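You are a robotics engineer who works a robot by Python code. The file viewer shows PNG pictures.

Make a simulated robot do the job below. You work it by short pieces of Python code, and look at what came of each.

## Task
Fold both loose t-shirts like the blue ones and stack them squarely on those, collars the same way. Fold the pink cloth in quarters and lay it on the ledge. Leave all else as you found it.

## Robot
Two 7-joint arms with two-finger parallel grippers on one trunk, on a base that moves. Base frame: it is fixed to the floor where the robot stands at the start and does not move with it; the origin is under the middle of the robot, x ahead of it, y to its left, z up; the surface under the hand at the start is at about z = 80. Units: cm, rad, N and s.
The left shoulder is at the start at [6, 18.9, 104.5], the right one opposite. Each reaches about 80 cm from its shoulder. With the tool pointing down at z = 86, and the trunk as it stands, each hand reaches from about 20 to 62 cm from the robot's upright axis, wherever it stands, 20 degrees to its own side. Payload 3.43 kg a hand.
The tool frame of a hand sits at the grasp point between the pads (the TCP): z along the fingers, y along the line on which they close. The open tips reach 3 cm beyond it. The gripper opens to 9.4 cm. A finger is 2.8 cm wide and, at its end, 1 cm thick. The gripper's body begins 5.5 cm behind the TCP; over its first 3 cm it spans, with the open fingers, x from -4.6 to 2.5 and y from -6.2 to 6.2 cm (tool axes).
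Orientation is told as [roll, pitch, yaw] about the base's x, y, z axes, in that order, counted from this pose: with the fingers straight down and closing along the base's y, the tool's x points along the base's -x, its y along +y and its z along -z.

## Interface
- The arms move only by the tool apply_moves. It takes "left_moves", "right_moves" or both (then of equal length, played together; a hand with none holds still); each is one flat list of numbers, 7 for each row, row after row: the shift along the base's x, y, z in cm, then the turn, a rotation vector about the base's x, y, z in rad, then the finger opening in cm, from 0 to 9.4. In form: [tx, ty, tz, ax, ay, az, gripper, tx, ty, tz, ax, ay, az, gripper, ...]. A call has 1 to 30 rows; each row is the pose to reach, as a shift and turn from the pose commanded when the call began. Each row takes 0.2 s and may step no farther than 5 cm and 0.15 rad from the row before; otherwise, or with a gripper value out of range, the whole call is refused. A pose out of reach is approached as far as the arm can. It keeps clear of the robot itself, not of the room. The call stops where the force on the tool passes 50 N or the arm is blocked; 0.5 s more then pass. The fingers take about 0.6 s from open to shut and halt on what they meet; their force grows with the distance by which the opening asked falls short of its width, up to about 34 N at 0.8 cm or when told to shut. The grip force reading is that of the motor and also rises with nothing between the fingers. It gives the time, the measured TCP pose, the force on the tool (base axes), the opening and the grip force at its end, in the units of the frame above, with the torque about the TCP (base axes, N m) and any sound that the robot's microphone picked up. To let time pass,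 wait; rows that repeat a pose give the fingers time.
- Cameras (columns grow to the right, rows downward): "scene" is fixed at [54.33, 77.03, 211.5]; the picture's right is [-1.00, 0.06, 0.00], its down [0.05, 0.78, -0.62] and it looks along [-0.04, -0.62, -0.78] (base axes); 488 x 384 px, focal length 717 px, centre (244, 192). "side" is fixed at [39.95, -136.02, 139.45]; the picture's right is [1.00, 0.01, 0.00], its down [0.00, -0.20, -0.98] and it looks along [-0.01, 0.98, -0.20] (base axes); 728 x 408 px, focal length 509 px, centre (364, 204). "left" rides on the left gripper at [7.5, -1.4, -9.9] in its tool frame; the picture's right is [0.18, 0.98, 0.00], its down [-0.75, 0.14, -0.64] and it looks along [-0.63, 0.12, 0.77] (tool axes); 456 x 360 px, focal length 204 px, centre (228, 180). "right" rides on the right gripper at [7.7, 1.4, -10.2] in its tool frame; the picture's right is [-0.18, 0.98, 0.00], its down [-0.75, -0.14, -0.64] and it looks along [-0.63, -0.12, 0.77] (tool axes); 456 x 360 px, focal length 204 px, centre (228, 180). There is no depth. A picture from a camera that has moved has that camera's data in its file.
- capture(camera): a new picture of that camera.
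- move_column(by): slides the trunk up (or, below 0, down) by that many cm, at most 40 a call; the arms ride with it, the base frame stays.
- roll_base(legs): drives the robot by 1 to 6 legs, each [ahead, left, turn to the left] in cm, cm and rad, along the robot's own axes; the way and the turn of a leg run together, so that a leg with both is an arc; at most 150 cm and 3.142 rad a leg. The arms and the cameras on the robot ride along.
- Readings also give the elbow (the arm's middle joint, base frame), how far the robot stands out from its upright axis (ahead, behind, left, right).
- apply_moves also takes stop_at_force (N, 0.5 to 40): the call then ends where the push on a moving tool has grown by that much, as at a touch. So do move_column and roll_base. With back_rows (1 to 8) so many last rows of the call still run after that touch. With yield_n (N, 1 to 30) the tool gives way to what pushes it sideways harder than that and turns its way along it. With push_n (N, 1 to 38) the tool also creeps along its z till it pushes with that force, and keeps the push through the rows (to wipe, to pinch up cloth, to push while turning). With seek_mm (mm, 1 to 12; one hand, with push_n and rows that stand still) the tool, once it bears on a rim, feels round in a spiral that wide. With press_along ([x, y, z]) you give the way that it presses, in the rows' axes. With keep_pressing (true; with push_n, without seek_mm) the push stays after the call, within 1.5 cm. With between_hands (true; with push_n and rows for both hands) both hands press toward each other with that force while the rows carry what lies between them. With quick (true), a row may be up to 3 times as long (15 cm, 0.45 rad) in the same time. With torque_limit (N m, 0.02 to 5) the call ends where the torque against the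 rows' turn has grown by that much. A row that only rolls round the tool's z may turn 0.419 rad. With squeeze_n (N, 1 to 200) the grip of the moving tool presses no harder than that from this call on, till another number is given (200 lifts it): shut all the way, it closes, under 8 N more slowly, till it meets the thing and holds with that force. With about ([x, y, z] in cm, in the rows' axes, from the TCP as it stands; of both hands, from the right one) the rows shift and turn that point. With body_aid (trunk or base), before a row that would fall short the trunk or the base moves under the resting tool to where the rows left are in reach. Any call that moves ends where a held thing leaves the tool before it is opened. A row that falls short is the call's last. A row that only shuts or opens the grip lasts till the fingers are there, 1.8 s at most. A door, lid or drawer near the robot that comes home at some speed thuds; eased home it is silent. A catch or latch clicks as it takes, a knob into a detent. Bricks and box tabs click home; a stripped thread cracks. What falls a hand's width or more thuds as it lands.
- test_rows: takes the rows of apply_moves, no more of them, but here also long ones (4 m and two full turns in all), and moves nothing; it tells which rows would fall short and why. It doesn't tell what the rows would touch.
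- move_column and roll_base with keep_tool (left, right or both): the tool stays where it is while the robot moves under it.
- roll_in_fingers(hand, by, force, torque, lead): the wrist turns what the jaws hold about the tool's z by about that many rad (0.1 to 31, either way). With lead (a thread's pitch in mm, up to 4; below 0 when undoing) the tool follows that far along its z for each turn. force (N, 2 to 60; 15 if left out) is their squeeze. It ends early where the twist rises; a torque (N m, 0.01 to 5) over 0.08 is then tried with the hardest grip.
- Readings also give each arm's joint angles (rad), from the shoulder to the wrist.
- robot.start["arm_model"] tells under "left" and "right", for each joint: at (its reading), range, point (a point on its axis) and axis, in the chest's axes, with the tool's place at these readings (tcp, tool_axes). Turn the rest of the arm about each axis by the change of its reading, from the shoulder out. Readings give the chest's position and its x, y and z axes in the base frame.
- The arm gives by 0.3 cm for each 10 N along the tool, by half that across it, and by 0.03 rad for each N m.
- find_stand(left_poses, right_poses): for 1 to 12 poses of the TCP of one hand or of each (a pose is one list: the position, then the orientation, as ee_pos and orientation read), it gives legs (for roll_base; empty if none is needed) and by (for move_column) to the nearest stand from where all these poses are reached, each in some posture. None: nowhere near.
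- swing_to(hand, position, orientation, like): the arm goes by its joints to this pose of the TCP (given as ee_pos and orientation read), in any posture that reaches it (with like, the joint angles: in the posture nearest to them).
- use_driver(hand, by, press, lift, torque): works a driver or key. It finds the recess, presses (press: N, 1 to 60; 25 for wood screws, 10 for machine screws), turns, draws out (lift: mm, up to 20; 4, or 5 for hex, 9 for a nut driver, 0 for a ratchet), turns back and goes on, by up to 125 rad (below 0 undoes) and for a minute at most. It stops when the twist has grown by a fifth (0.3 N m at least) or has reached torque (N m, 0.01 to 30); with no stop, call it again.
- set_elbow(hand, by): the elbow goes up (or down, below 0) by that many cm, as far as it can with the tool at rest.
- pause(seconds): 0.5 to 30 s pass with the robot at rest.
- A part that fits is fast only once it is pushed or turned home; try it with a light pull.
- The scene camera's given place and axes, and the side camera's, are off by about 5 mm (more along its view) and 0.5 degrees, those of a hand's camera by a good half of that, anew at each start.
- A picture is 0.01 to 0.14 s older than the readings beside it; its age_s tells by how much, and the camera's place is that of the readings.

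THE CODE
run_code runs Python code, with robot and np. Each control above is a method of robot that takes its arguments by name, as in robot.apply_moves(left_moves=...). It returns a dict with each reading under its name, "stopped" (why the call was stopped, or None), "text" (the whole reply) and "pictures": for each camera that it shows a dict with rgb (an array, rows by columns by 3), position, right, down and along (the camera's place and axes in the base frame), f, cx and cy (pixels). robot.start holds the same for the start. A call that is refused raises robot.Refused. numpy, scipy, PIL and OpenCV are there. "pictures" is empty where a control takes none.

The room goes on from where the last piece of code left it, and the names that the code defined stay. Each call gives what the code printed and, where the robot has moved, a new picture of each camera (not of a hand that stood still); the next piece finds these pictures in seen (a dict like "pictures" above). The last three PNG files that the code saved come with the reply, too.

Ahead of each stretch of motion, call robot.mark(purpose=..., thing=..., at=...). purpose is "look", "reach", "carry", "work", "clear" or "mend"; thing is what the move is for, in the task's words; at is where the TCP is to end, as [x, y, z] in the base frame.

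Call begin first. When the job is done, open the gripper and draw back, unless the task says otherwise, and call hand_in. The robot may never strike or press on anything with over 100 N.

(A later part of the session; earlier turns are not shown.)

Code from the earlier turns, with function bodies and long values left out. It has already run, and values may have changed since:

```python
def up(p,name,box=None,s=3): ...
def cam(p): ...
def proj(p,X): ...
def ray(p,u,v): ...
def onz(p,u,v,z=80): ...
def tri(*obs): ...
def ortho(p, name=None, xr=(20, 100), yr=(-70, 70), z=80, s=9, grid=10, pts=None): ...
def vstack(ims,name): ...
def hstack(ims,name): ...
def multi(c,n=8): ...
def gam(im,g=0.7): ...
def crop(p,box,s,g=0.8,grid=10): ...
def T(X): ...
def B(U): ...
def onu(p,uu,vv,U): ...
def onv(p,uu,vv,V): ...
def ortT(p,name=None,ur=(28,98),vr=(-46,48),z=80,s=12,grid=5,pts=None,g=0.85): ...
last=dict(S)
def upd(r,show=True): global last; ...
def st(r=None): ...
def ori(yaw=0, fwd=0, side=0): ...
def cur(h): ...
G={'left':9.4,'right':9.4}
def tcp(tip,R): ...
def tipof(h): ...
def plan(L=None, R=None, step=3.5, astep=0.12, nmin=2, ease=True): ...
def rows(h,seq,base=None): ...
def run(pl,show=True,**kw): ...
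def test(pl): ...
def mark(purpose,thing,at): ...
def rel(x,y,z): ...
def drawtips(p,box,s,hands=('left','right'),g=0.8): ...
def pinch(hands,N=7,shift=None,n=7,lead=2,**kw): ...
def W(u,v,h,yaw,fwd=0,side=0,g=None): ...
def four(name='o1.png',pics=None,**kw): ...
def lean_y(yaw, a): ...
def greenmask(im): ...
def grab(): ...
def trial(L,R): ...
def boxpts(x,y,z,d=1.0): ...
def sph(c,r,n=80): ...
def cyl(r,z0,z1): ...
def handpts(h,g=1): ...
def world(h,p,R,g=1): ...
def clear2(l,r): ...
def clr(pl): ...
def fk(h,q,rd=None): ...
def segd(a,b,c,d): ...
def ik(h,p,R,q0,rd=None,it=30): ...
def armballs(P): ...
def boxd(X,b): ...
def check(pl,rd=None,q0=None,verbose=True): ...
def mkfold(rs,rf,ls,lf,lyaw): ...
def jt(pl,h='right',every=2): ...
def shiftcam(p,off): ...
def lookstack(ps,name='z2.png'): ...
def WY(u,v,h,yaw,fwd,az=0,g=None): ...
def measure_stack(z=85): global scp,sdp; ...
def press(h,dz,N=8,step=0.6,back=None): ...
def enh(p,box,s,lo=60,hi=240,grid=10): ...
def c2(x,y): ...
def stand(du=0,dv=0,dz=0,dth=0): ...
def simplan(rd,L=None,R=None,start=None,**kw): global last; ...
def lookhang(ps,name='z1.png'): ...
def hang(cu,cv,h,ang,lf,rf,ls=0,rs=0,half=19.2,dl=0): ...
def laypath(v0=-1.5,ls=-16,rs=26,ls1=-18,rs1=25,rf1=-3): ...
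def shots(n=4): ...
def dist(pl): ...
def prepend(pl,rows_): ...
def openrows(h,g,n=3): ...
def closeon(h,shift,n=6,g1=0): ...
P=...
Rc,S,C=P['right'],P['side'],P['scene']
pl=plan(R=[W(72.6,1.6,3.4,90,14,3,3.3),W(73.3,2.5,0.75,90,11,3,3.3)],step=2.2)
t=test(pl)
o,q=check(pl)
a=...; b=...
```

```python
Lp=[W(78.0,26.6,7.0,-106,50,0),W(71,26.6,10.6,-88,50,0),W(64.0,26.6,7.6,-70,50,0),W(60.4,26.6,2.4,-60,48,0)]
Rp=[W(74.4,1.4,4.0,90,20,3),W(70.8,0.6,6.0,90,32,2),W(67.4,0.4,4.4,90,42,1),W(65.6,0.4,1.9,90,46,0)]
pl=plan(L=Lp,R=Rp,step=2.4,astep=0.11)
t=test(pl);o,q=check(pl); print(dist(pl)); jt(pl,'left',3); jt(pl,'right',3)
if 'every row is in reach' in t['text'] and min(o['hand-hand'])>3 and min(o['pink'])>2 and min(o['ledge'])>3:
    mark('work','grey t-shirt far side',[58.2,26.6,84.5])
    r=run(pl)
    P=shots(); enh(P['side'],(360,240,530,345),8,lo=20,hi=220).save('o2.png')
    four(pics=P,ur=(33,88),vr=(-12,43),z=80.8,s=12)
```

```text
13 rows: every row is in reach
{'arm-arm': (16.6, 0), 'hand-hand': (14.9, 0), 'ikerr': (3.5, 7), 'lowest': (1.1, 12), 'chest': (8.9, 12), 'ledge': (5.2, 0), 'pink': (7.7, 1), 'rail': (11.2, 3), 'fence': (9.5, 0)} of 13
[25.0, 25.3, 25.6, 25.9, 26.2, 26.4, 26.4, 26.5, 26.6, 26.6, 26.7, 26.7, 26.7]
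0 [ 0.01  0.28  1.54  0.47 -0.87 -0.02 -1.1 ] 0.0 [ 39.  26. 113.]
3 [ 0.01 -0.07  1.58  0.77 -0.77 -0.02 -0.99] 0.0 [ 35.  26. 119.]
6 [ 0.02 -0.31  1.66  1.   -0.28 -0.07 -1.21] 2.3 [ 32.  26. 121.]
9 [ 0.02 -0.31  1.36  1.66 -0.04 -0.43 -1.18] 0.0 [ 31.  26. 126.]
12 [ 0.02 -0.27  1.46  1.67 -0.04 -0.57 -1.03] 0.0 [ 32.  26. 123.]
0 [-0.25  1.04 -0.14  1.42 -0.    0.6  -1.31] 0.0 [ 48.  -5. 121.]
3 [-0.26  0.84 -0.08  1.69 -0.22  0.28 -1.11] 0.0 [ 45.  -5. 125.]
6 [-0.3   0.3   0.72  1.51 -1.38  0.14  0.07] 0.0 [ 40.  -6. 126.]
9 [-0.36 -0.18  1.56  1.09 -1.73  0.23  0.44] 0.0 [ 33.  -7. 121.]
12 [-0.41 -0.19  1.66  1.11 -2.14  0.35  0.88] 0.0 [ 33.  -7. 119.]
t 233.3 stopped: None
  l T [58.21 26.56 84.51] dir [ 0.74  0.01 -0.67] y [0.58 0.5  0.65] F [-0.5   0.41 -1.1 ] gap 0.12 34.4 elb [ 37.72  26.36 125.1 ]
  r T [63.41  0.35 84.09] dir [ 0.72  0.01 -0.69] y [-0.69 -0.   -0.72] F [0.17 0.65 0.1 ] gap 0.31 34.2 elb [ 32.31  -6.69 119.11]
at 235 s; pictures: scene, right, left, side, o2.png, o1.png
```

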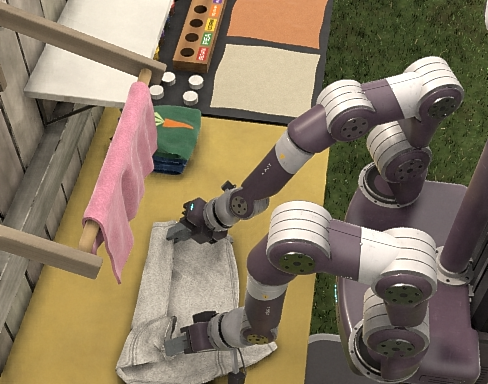

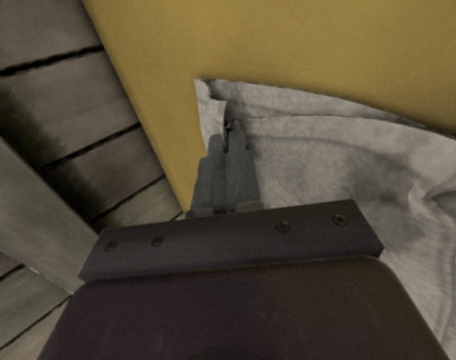

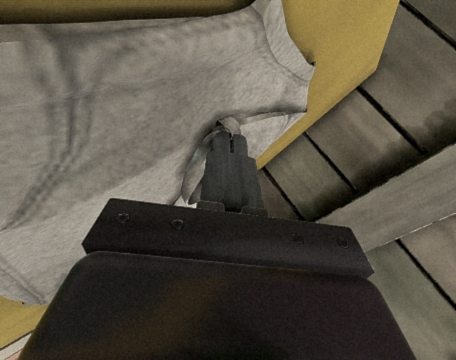

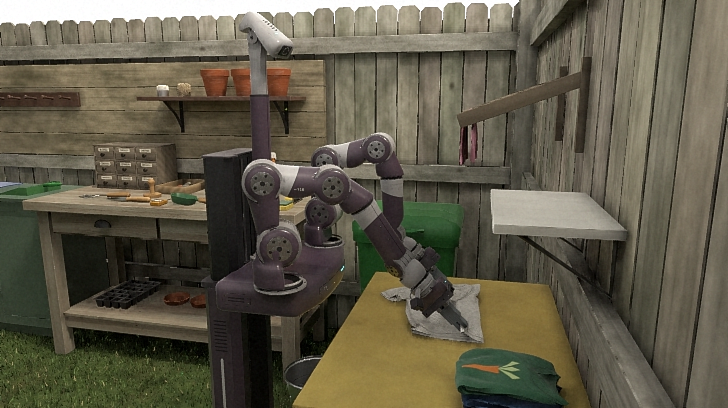

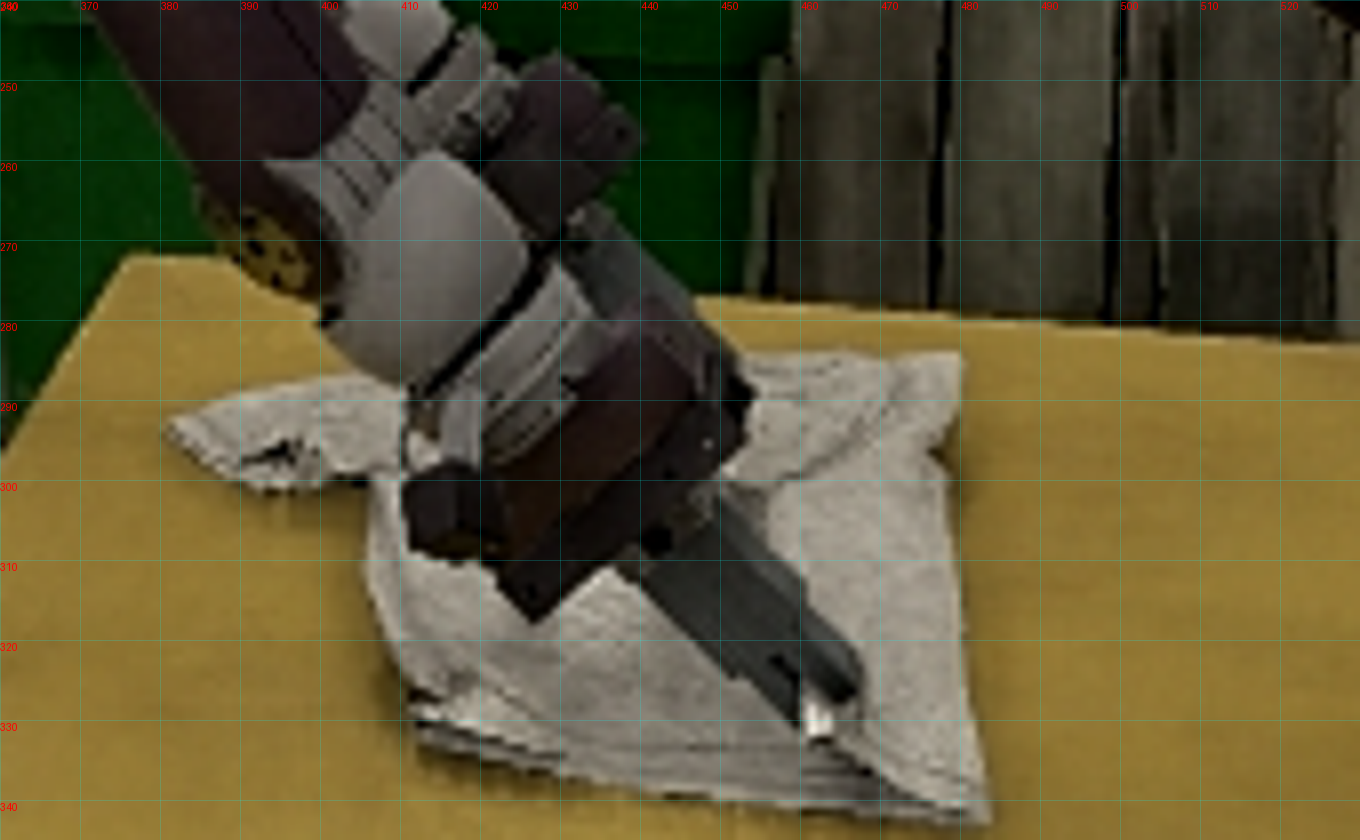

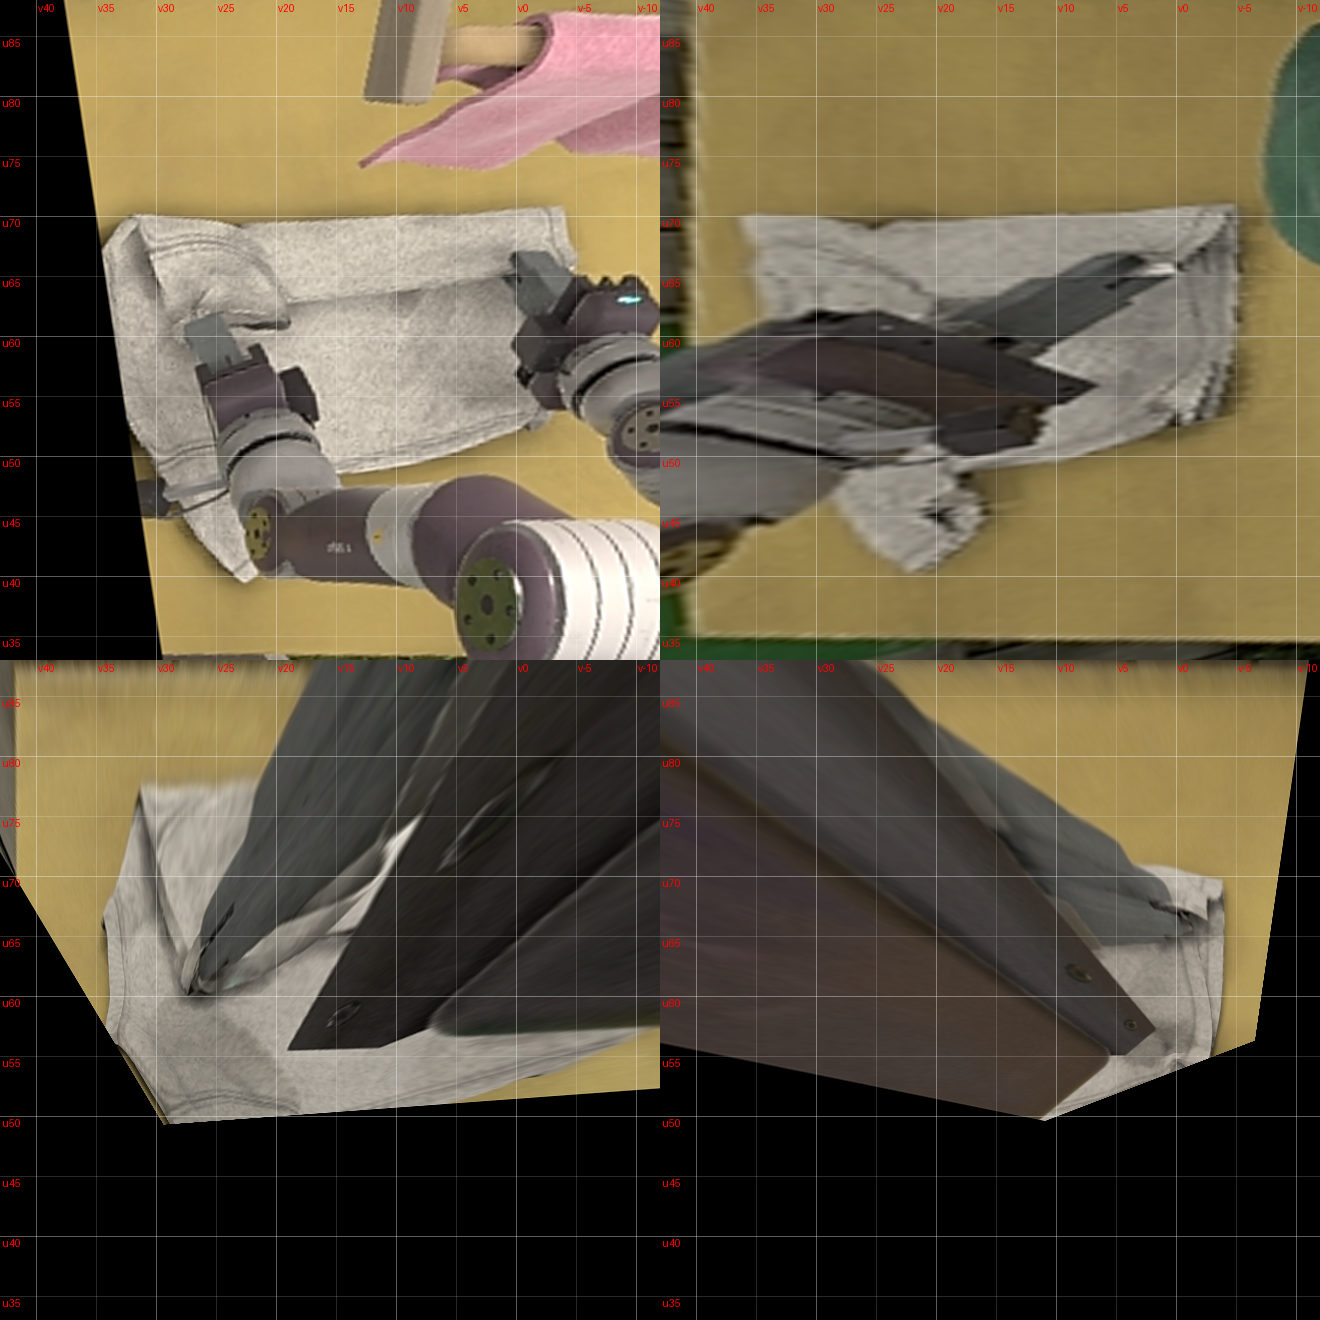

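```python
print([last[h+'_joint angles'] for h in ('left','right')])
pl0=plan(L=[W(59.3,26.6,2.3,-60,48,0)],R=[W(65.5,0.3,1.8,90,46,0)],step=1.0)
g0=dict(G)
def rel(L,R,gl=2.2,gr=2.2,n=2,**kw):
    # open first (n rows in place), then the path
    keep=dict(G); 
    if L is not None: G['left']=gl
    if R is not None: G['right']=gr
    pl=plan(L=L,R=R,**kw); pl=prepend(pl,{h:openrows(h,G[h],n) for h in pl}); G.update(keep); return pl
Lp=[W(56.8,26.6,2.9,-60,46,0,2.6),W(52,26,7,-56,34,0,3),W(45,24,8.5,-52,16,-3,3),W(42.3,22.3,7,-50,8,-4,3)]
Rp=[W(62.6,0.4,2.6,90,44,0,2.6),W(59,-0.6,6,90,32,3,3),W(55.6,-2.5,8,90,14,5,3.2),W(54.3,-3.2,7,90,4,5,3.2)]
pl=rel(Lp,Rp,step=3.2,astep=0.12)
t=test(pl);o,q=check(pl); jt(pl,'left',2); jt(pl,'right',2); print(np.round(o['chest'],1))
```

```text
[[0.016, 0.106, 0.99, 1.984, -0.012, -0.777, -1.054], [-0.401, -0.209, 1.656, 1.119, -2.147, 0.34, 0.888]]
11 rows: every row is in reach
{'arm-arm': (17.3, 0), 'hand-hand': (16.3, 2), 'ikerr': (0.0, 6), 'lowest': (0.5, 0), 'chest': (3.7, 10), 'ledge': (13.9, 10), 'pink': (14.6, 10), 'rail': (16.1, 10), 'fence': (23.5, 0)} of 11
0 [ 0.02  0.11  0.99  1.98 -0.01 -0.78 -1.06] 0.0 [ 38.  26. 125.]
2 [ 0.02  0.08  1.    2.03 -0.02 -0.79 -1.05] 0.0 [ 37.  26. 125.]
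4 [ 0.02 -0.1   0.87  2.24 -0.02 -0.55 -1.01] 0.0 [ 32.  26. 130.]
6 [-0.01 -0.22  0.67  2.38 -0.07 -0.17 -0.87] 0.0 [ 27.  26. 133.]
8 [-0.05 -0.19  0.47  2.47  0.34  0.12 -1.2 ] 0.0 [ 25.  26. 135.]
10 [-0.11 -0.08  0.4   2.5   0.3   0.18 -1.06] 0.0 [ 27.  25. 135.]
0 [-0.4  -0.2   1.66  1.11 -2.15  0.34  0.89] 0.0 [ 32.  -7. 119.]
2 [-0.42 -0.25  1.65  1.18 -2.12  0.34  0.88] 0.0 [ 32.  -7. 120.]
4 [-0.4  -0.28  1.36  1.52 -1.92  0.23  0.7 ] 0.0 [ 31.  -7. 125.]
6 [-0.32  0.09  0.58  2.04 -1.67  0.08  0.4 ] 0.0 [ 34.  -7. 131.]
8 [-0.24  0.5  -0.23  2.41  0.13  0.22 -1.46] 0.0 [ 35.  -8. 133.]
10 [-0.2   0.56 -0.24  2.32  0.18  0.42 -1.53] 0.0 [ 37.  -8. 132.]
[9.1 9.1 7.9 6.4 7.7 7.7 6.2 5.2 4.8 4.1 3.7]
at 240 s; pictures: scene, side
```

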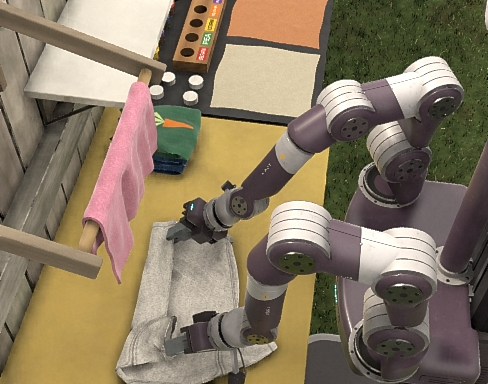

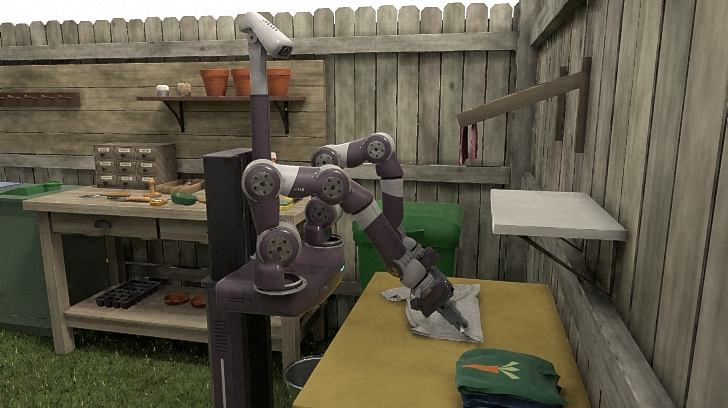

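```python
Lp=[W(56.0,26.6,2.9,-60,46,0,2.6),W(51.6,26,7,-56,33,0,3),W(45.2,24,8.5,-52,13,-3,3),W(42.6,22.3,7,-50,3,-4,3)]
pl=rel(Lp,Rp,step=3.2,astep=0.12,n=0)
sh=np.array([-1.1,0,0]); pL,RL=cur('left'); pR,RR=cur('right')
n=len(pl['left'])
pl['left']=[(p+sh*max(0,1-(i+1)/3),R,g) for i,(p,R,g) in enumerate(pl['left'])]
pl=prepend(pl,{'left':[(pL+sh*0.6,RL,0),(pL+sh,RL,0),(pL+sh,RL,2.2),(pL+sh,RL,2.2)],'right':[(pR,RR,0),(pR,RR,0),(pR,RR,2.2),(pR,RR,2.2)]})
t=test(pl);o,q=check(pl)
if 'every row is in reach' in t['text'] and min(o['chest'])>3:
    mark('reach','grey t-shirt near sleeve and hem corner',[42.4,22.5,90])
    r=run(pl)
    P=shots(); 
    four(pics=P,ur=(33,78),vr=(-12,43),z=80.8,s=12)
    enh(P['right'],(100,40,340,230),5,lo=30,hi=220).save('o2.png')
    enh(P['left'],(60,40,340,230),4.5,lo=30,hi=220).save('o3.png')
```

```text
13 rows: every row is in reach
{'arm-arm': (17.4, 0), 'hand-hand': (16.3, 0), 'ikerr': (0.0, 9), 'lowest': (0.5, 2), 'chest': (5.2, 12), 'ledge': (13.9, 12), 'pink': (14.6, 12), 'rail': (16.1, 12), 'fence': (23.5, 2)} of 13
t 245.7 stopped: None
  l T [42.43 22.53 90.14] dir [ 0.05 -0.07 -1.  ] y [ 0.76  0.64 -0.01] F [-0.25 -0.26 -1.  ] gap 3.0 0.0 elb [ 30.13  25.03 135.5 ]
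  r T [54.13 -3.47 90.06] dir [ 0.07  0.09 -0.99] y [-1.    0.01 -0.07] F [-0.34  0.13 -0.2 ] gap 3.04 0.1 elb [ 35.39  -8.73 131.39]
at 246 s; pictures: scene, right, left, side, o1.png, o2.png, o3.png
```

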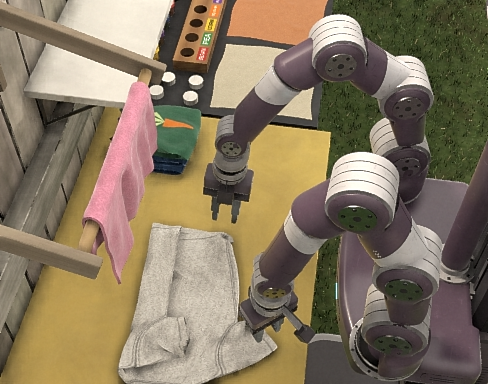

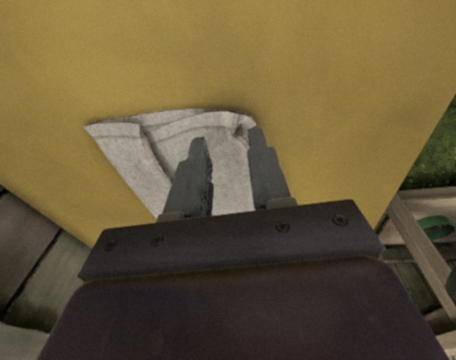

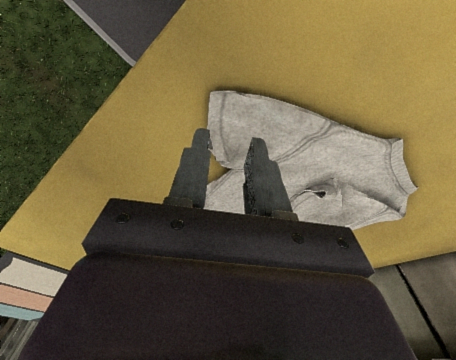

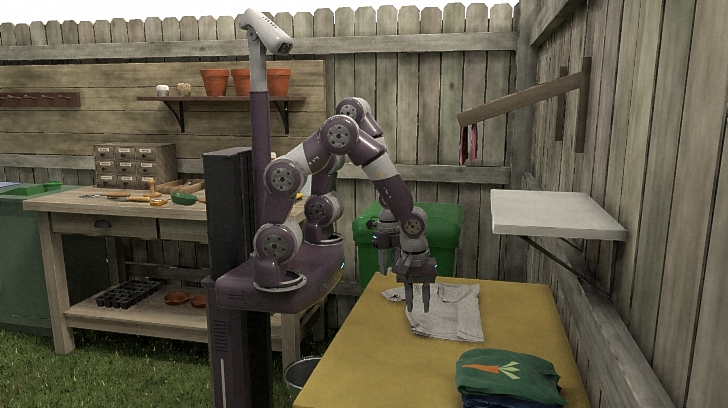

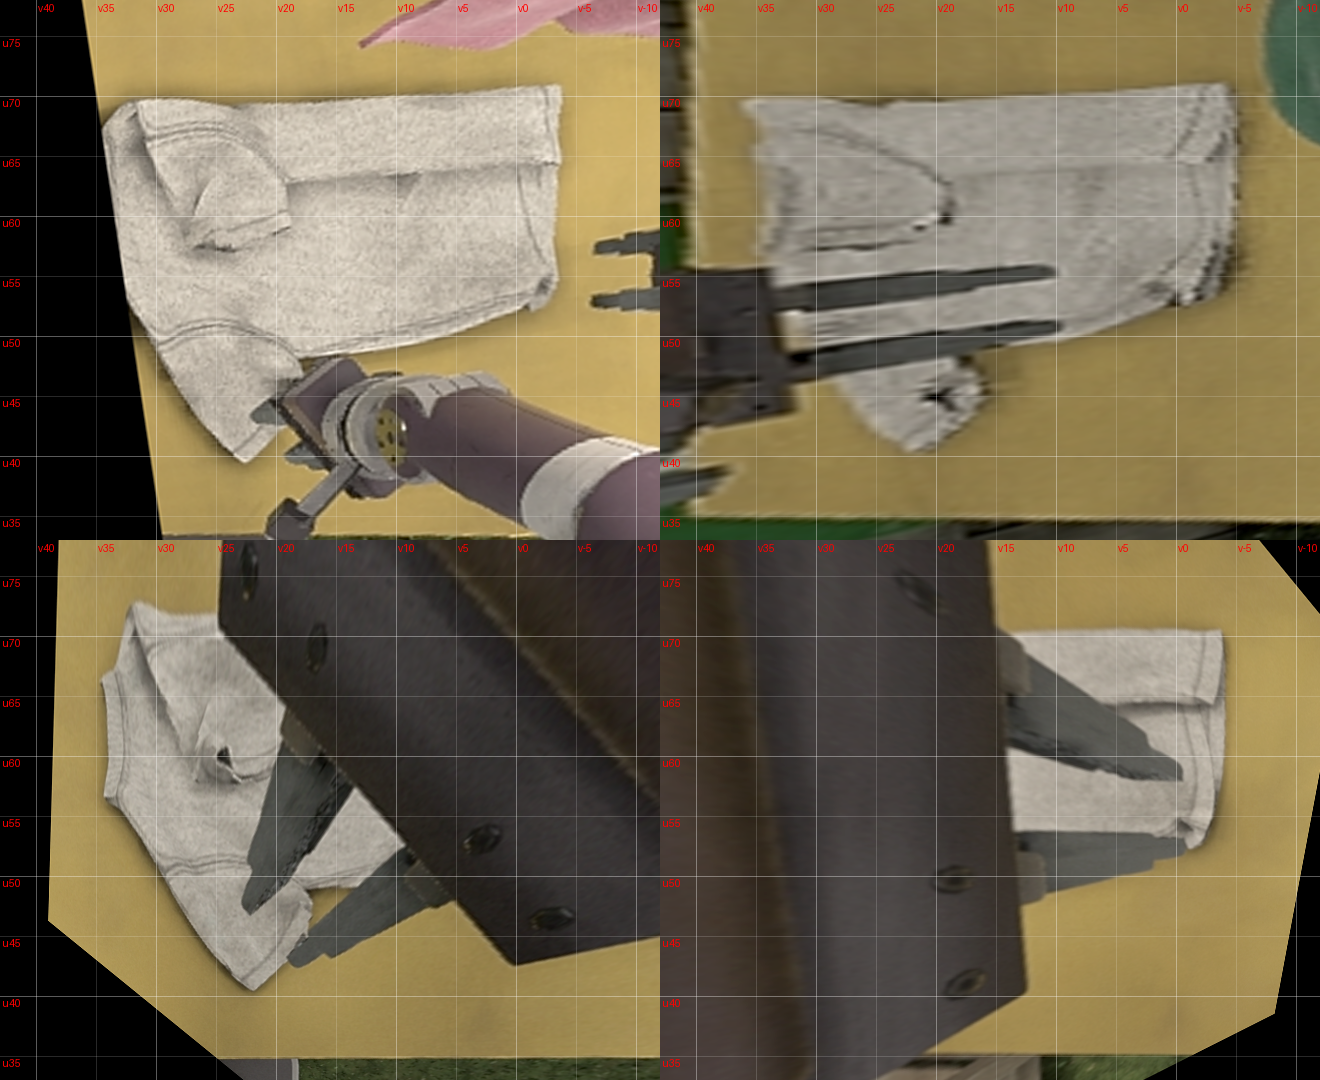

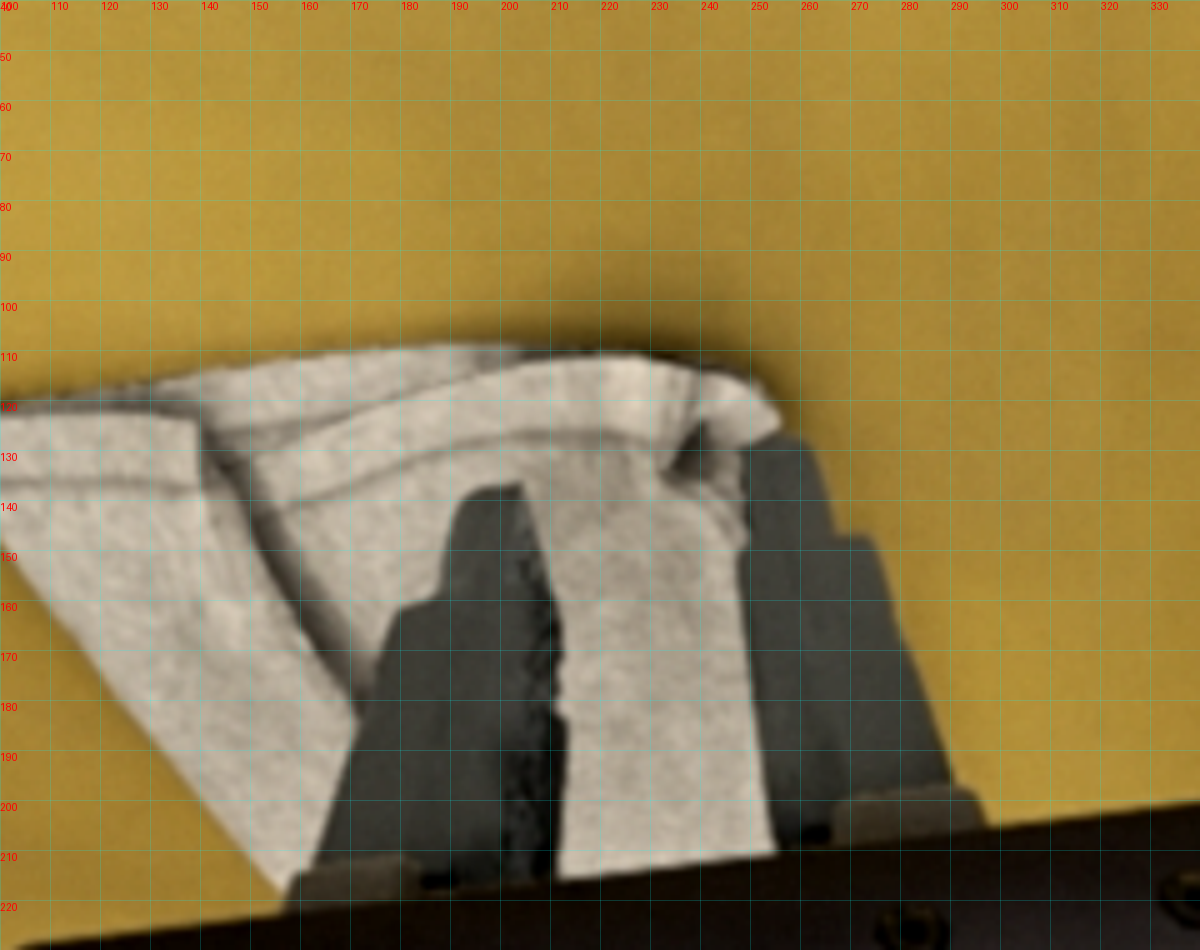

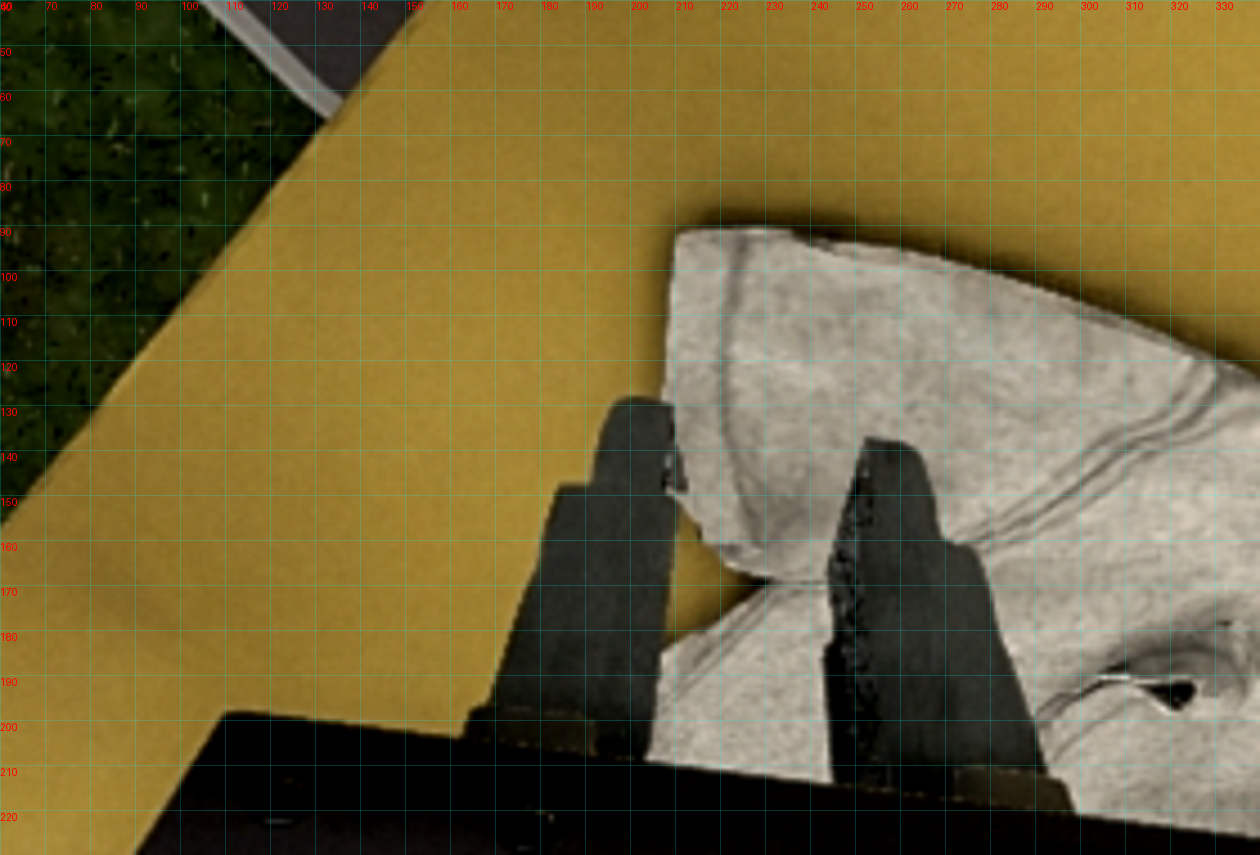

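```python
P=shots(8); Rc,S,C,Lc=P['right'],P['side'],P['scene'],P['left']
a=enh(C,(205,222,250,272),15,lo=80,hi=250,grid=5); b=enh(S,(400,305,445,345),16,lo=20,hi=200,grid=5); hstack([a,b],'o1.png')
enh(Rc,(205,100,275,170),12,lo=40,hi=210,grid=5).save('o2.png')
for px in [(255,124),(239,113),(235,134),(241,137),(225,111)]: print(px,[T(onz(Rc,*px,z=z)).round(1) for z in (80.5,82.5)])
for px in [(210,92),(207,128),(222,166)]: print(px,[T(onz(Lc,*px,z=z)).round(1) for z in (80.5,81.5)])
```

```text
(255, 124) [array([52.4, -1. , 80.5]), array([52.3, -2.2, 82.5])]
(239, 113) [array([53.8, -2.5, 80.5]), array([53.6, -3.5, 82.5])]
(235, 134) [array([54.6, -0.2, 80.5]), array([54.3, -1.4, 82.5])]
(241, 137) [array([54. ,  0.3, 80.5]), array([53.8, -1. , 82.5])]
(225, 111) [array([55.1, -2.9, 80.5]), array([54.8, -3.9, 82.5])]
(210, 92) [array([40.4, 21.7, 80.5]), array([40.2, 22.1, 81.5])]
(207, 128) [array([43. , 19. , 80.5]), array([42.6, 19.4, 81.5])]
(222, 166) [array([48. , 16.8, 80.5]), array([47.3, 17.4, 81.5])]
at 246 s; pictures: o1.png, o2.png
```

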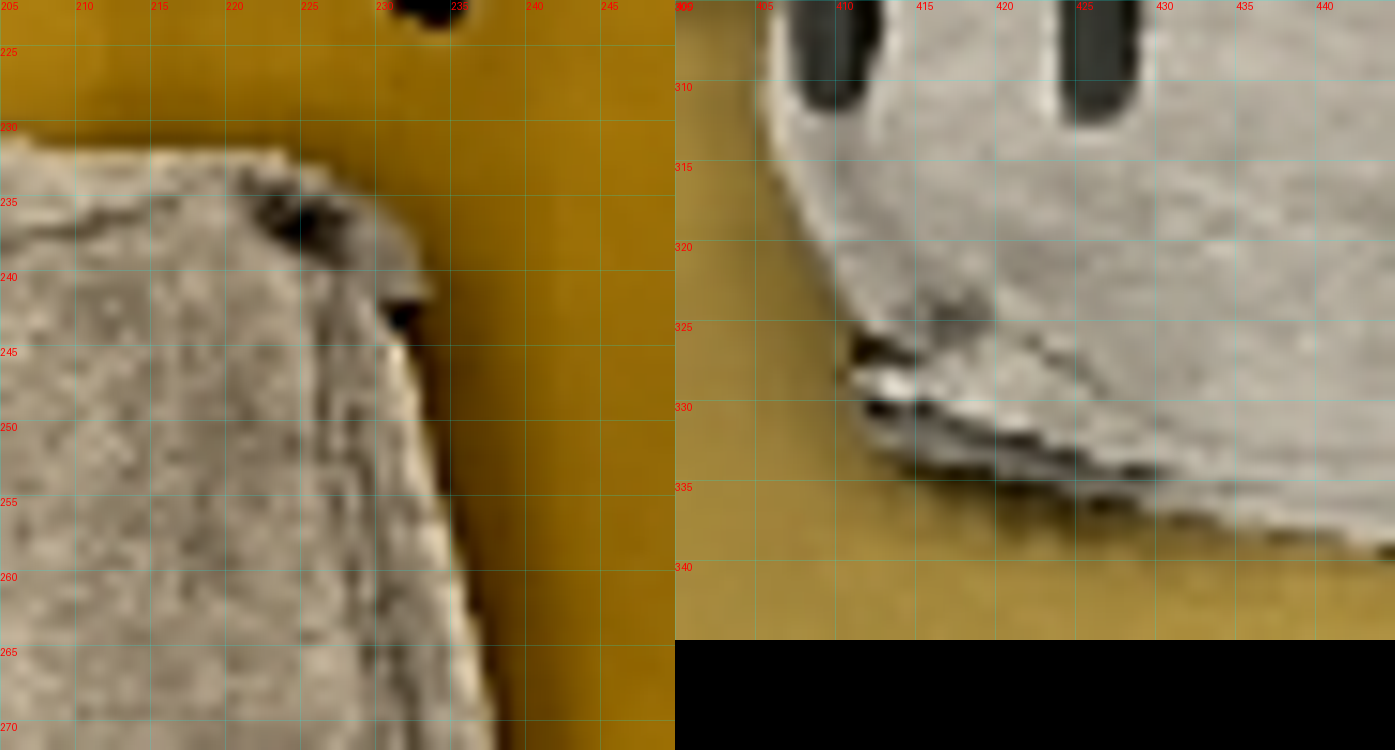

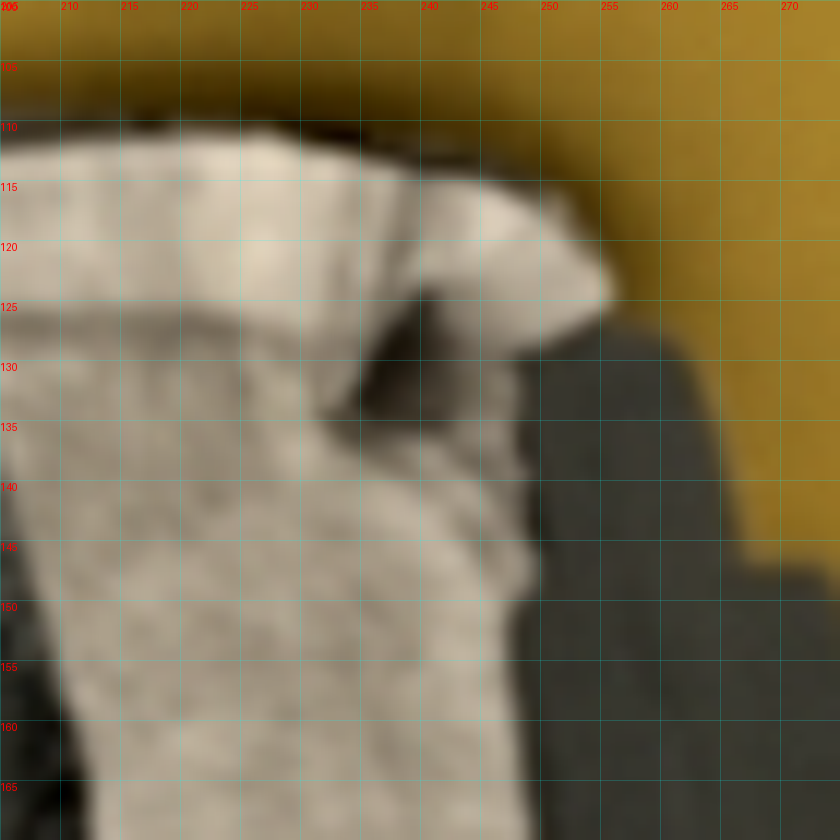

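```python
pl=plan(L=[W(42.7,22.1,3.0,-47,1,-1,3),W(42.7,22.0,0.5,-46,0,0,3)],R=[W(53.2,-0.6,3.6,96,2,3,3.4),W(52.8,0.3,0.75,98,0,2,3.4)],step=2.3)
t=test(pl);o,q=check(pl)
if 'every row is in reach' in t['text'] and min(o['chest'])>3:
    mark('reach','grey t-shirt near sleeve and hem corner',[42.7,22,83.6])
    r=run(pl)
    P=shots(3); hstack([enh(P['left'],(150,70,310,210),4.5,lo=30,hi=220),enh(P['right'],(150,70,310,210),4.5,lo=30,hi=220)],'o1.png')
```

```text
5 rows: every row is in reach
{'arm-arm': (15.6, 4), 'hand-hand': (13.9, 4), 'ikerr': (0.1, 2), 'lowest': (0.6, 4), 'chest': (4.1, 2), 'ledge': (14.1, 0), 'pink': (13.6, 4), 'rail': (15.9, 4), 'fence': (31.9, 0)} of 5
t 247.8 stopped: None
  l T [42.7  22.04 83.55] dir [ 0.   -0.01 -1.  ] y [ 0.72  0.69 -0.  ] F [ 0.29  0.06 -0.8 ] gap 3.0 0.2 elb [ 38.25  22.88 131.11]
  r T [52.9  0.2 83.8] dir [ 0.    0.03 -1.  ] y [-0.99 -0.14 -0.  ] F [-0.12  0.08 -0.2 ] gap 3.31 0.1 elb [ 39.16  -5.25 127.5 ]
at 248 s; pictures: scene, right, left, side, o1.png
```

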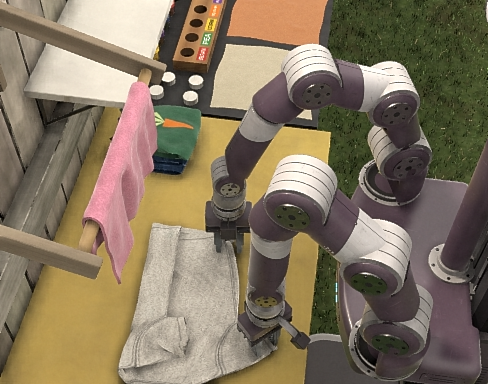

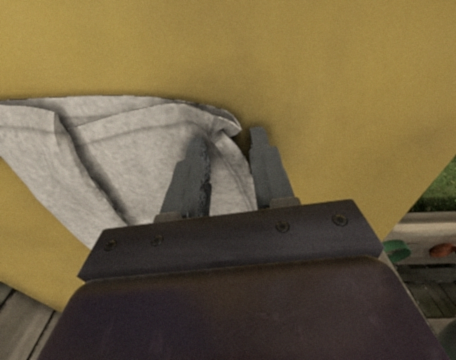

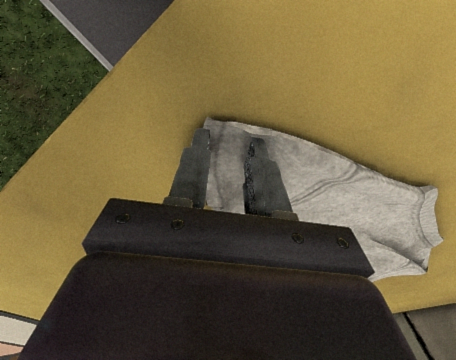

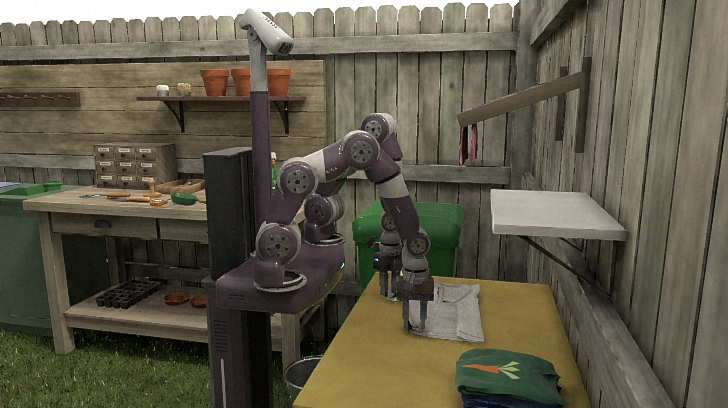

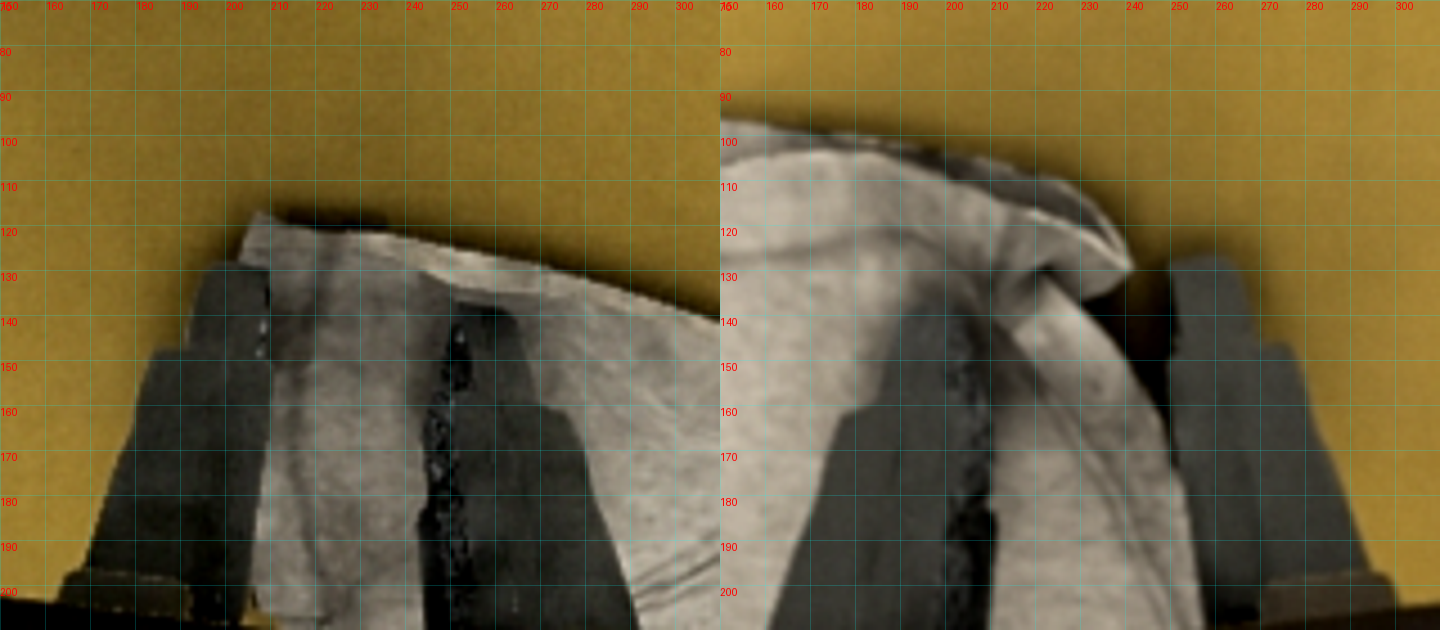

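```python
r=pinch(['left','right'],N=5,shift={'left':[0.8,0.75,0],'right':[0.9,0.1,0]},n=6,lead=2,press_along=[0,0,-1])
print(tipof('left'),tipof('right'))
P=shots(3); hstack([enh(P['left'],(150,70,310,210),4.5,lo=30,hi=220),enh(P['right'],(150,70,310,210),4.5,lo=30,hi=220)],'o1.png')
```

```text
t 250.0 stopped: None
  l T [43.41 22.76 83.3 ] dir [ 0.   -0.02 -1.  ] y [ 0.72  0.69 -0.01] F [-1.22 -1.49  4.9 ] gap 0.43 8.5 elb [ 38.41  23.74 130.7 ]
  r T [53.75  0.33 83.25] dir [ 0.    0.03 -1.  ] y [-0.99 -0.14 -0.  ] F [-1.43  0.    4.  ] gap 0.31 33.9 elb [ 39.93  -5.1  126.91]
[43.42 22.71 80.3 ] [53.75  0.43 80.25]
at 250 s; pictures: scene, right, left, side, o1.png
```

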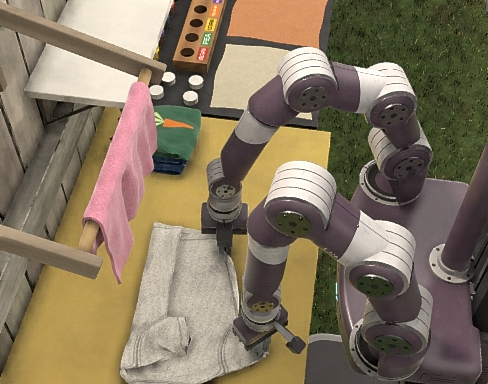

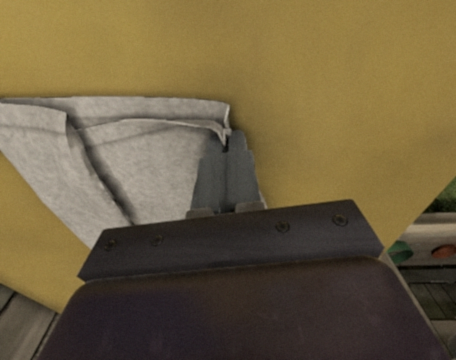

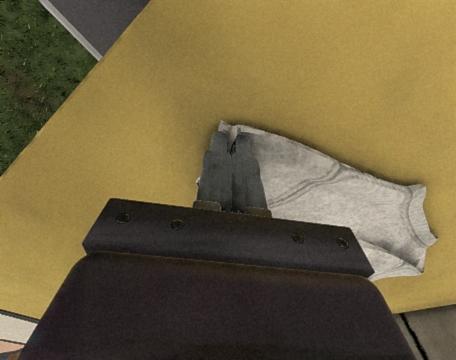

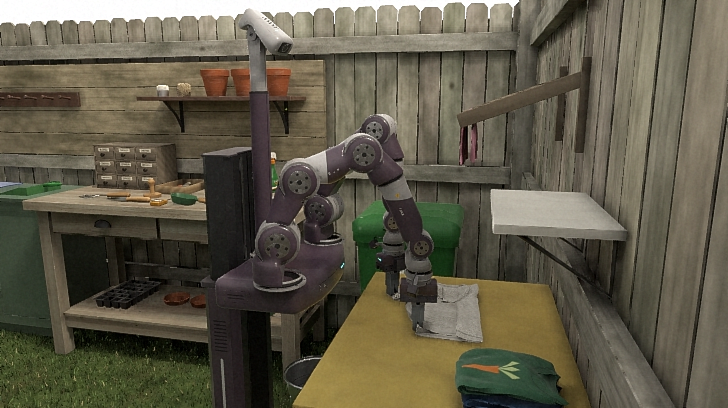

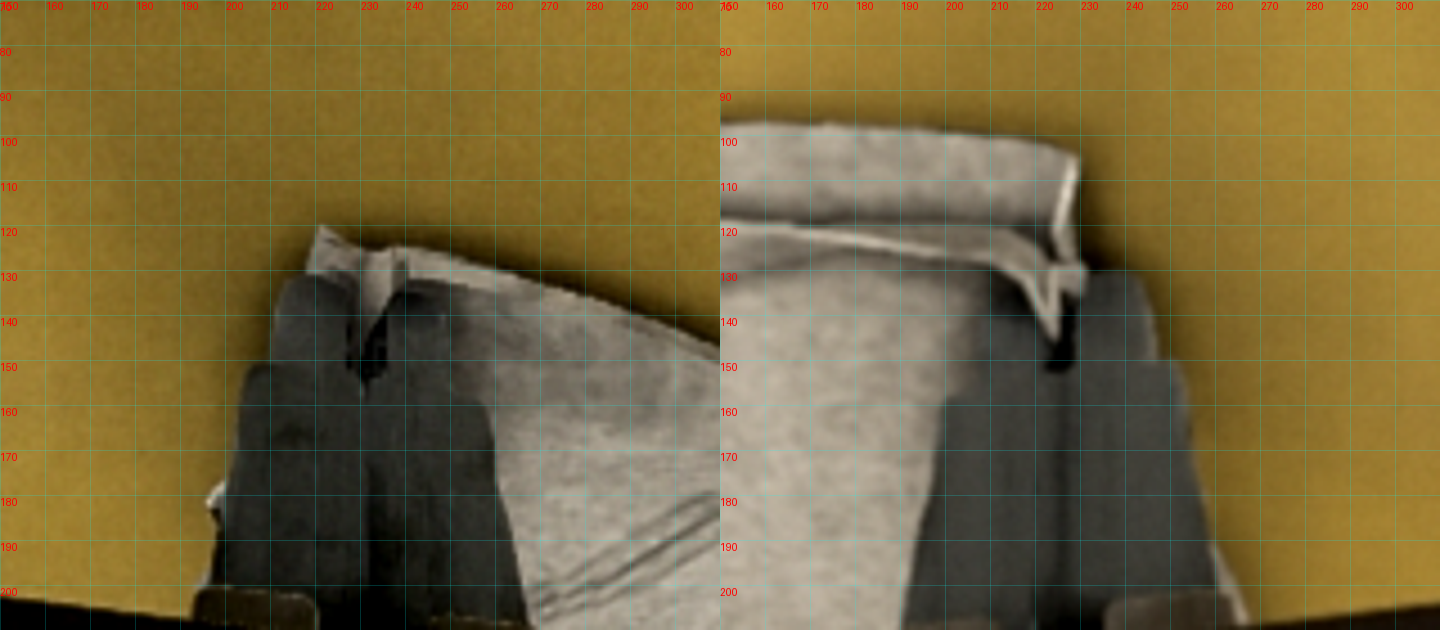

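```python
Lp=[W(45.2,23.2,5.8,-56,0,0),W(53.2,23.6,10.2,-86,0,0),W(60.4,23.9,7.8,-112,-4,0),W(63.8,24.0,3.0,-124,-6,0)]
Rp=[W(53.8,0.0,1.8,96,0,2),W(55.4,-0.5,3.2,93,-6,2),W(57.5,-0.7,2.8,90,-14,2),W(58.8,-0.7,1.6,88,-20,2)]
pl=plan(L=Lp,R=Rp,step=2.4,astep=0.11)
t=test(pl);o,q=check(pl); print(dist(pl)); print(q)
if 'every row is in reach' in t['text'] and min(o['hand-hand'])>3 and min(o['pink'])>0.5 and min(o['ledge'])>3:
    mark('work','grey t-shirt near side',[64,24,86])
    r=run(pl)
    P=shots(); enh(P['side'],(380,250,510,350),10,lo=20,hi=220).save('o2.png')
    four(pics=P,ur=(40,80),vr=(-12,43),z=81,s=12)
```

```text
15 rows: left hand would fall short: row 2, 3, 4, 5, 6, 7, 8, 9, 10, 11, 12, 13, 14, 15 (row 2: joint 4, 5 at its end (1 is at the shoulder); short by 1.4 cm and 0.035 rad; another posture of the arm reaches the last pose; with body_aid the robot looks for a place from which the rows are in reach)
right hand would fall short: row 14, 15 (row 14: joint 6 at its end (1 is at the shoulder); short by 0.5 cm and 0.017 rad; the last pose is in reach with the trunk moved by 5.0 cm; with body_aid the robot looks for a place from which the rows are in reach)
{'arm-arm': (16.0, 9), 'hand-hand': (14.7, 0), 'ikerr': (3.9, 14), 'lowest': (0.5, 0), 'chest': (5.4, 0), 'ledge': (6.9, 13), 'pink': (1.9, 14), 'rail': (9.2, 12), 'fence': (19.1, 14)} of 15
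[24.7, 24.9, 25.1, 25.1, 25.1, 25.1, 25.2, 25.2, 25.2, 25.2, 25.2, 25.3, 25.2, 25.2, 25.2]
{'left': array([ 0.03,  0.85, -0.1 ,  1.77, -2.86, -0.68,  0.73]), 'right': array([-0.22,  1.02, -0.24,  1.7 ,  0.13,  0.96, -1.41])}
at 250 s; pictures: scene, side
```

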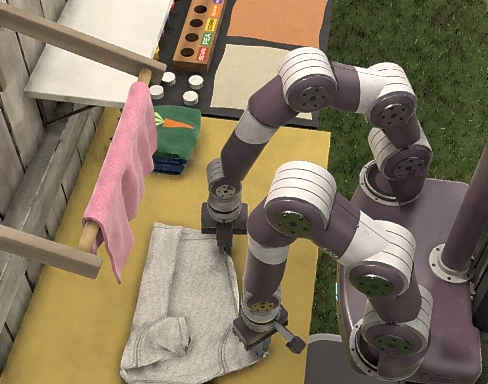

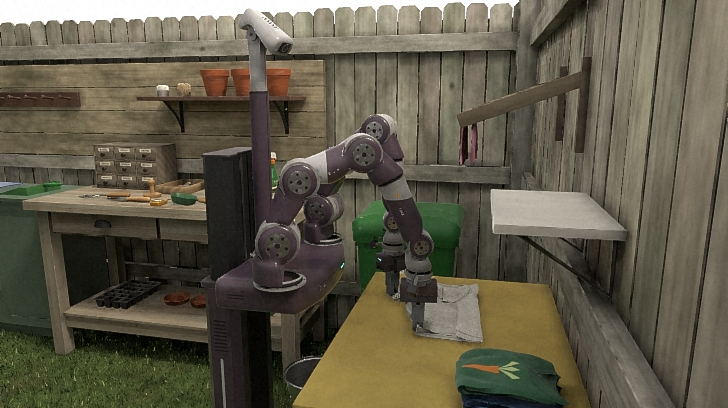

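```python
print(last['left_joint angles']); print([j['range'] for j in robot.start['arm_model']['left']['joints']] if 'joints' in robot.start['arm_model']['left'] else robot.start['arm_model']['left'].keys())
Rp=[W(53.8,0.0,1.8,96,0,2),W(55.4,-0.5,3.2,93,-5,2),W(57.5,-0.7,2.8,90,-12,2),W(58.8,-0.7,1.6,88,-16,2)]
for sd in (-14,14):
  for f in (0,12):
    Lp=[W(45.2,23.2,5.8,-56,f*0.6,sd*0.6),W(53.2,23.6,10.2,-86,f,sd),W(60.4,23.9,7.8,-112,f*0.5,sd),W(63.8,24.0,3.0,-124,0,sd)]
    pl=plan(L=Lp,R=Rp,step=2.4,astep=0.11); print(sd,f)
    t=test(pl);o,q=check(pl); print(q['left'].round(2))
```

```text
[-0.127, 0.335, 0.372, 2.379, -2.834, -0.052, 2.15]
dict_keys(['at', 'range', 'point', 'axis', 'slides', 'tcp', 'tool_axes'])
-14 0
15 rows: every row is in reach
{'arm-arm': (16.8, 0), 'hand-hand': (14.9, 0), 'ikerr': (0.0, 14), 'lowest': (0.5, 0), 'chest': (5.4, 0), 'ledge': (7.3, 14), 'pink': (2.3, 12), 'rail': (9.9, 12), 'fence': (20.6, 14)} of 15
[ 0.08  0.63  0.32  1.53 -2.77 -0.72  0.6 ]
-14 12
16 rows: every row is in reach
{'arm-arm': (16.9, 0), 'hand-hand': (15.0, 0), 'ikerr': (0.0, 0), 'lowest': (0.5, 0), 'chest': (5.1, 0), 'ledge': (7.3, 15), 'pink': (3.2, 14), 'rail': (11.2, 14), 'fence': (20.6, 15)} of 16
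[ 0.08  0.5   0.6   1.32 -2.79 -0.77  0.63]
14 0
15 rows: every row is in reach
{'arm-arm': (11.0, 14), 'hand-hand': (10.8, 14), 'ikerr': (7.8, 11), 'lowest': (0.5, 0), 'chest': (5.4, 0), 'ledge': (7.3, 14), 'pink': (3.8, 10), 'rail': (10.6, 13), 'fence': (20.6, 14)} of 15
[-0.01  0.76 -0.07  1.97 -2.86 -0.35  0.71]
14 12
16 rows: every row is in reach
{'arm-arm': (11.0, 15), 'hand-hand': (10.8, 15), 'ikerr': (7.6, 15), 'lowest': (0.5, 0), 'chest': (5.1, 0), 'ledge': (7.3, 15), 'pink': (4.5, 15), 'rail': (10.6, 15), 'fence': (20.6, 15)} of 16
[-0.01  0.77 -0.08  1.98 -2.86 -0.35  0.71]
at 250 s; pictures: scene, side
```

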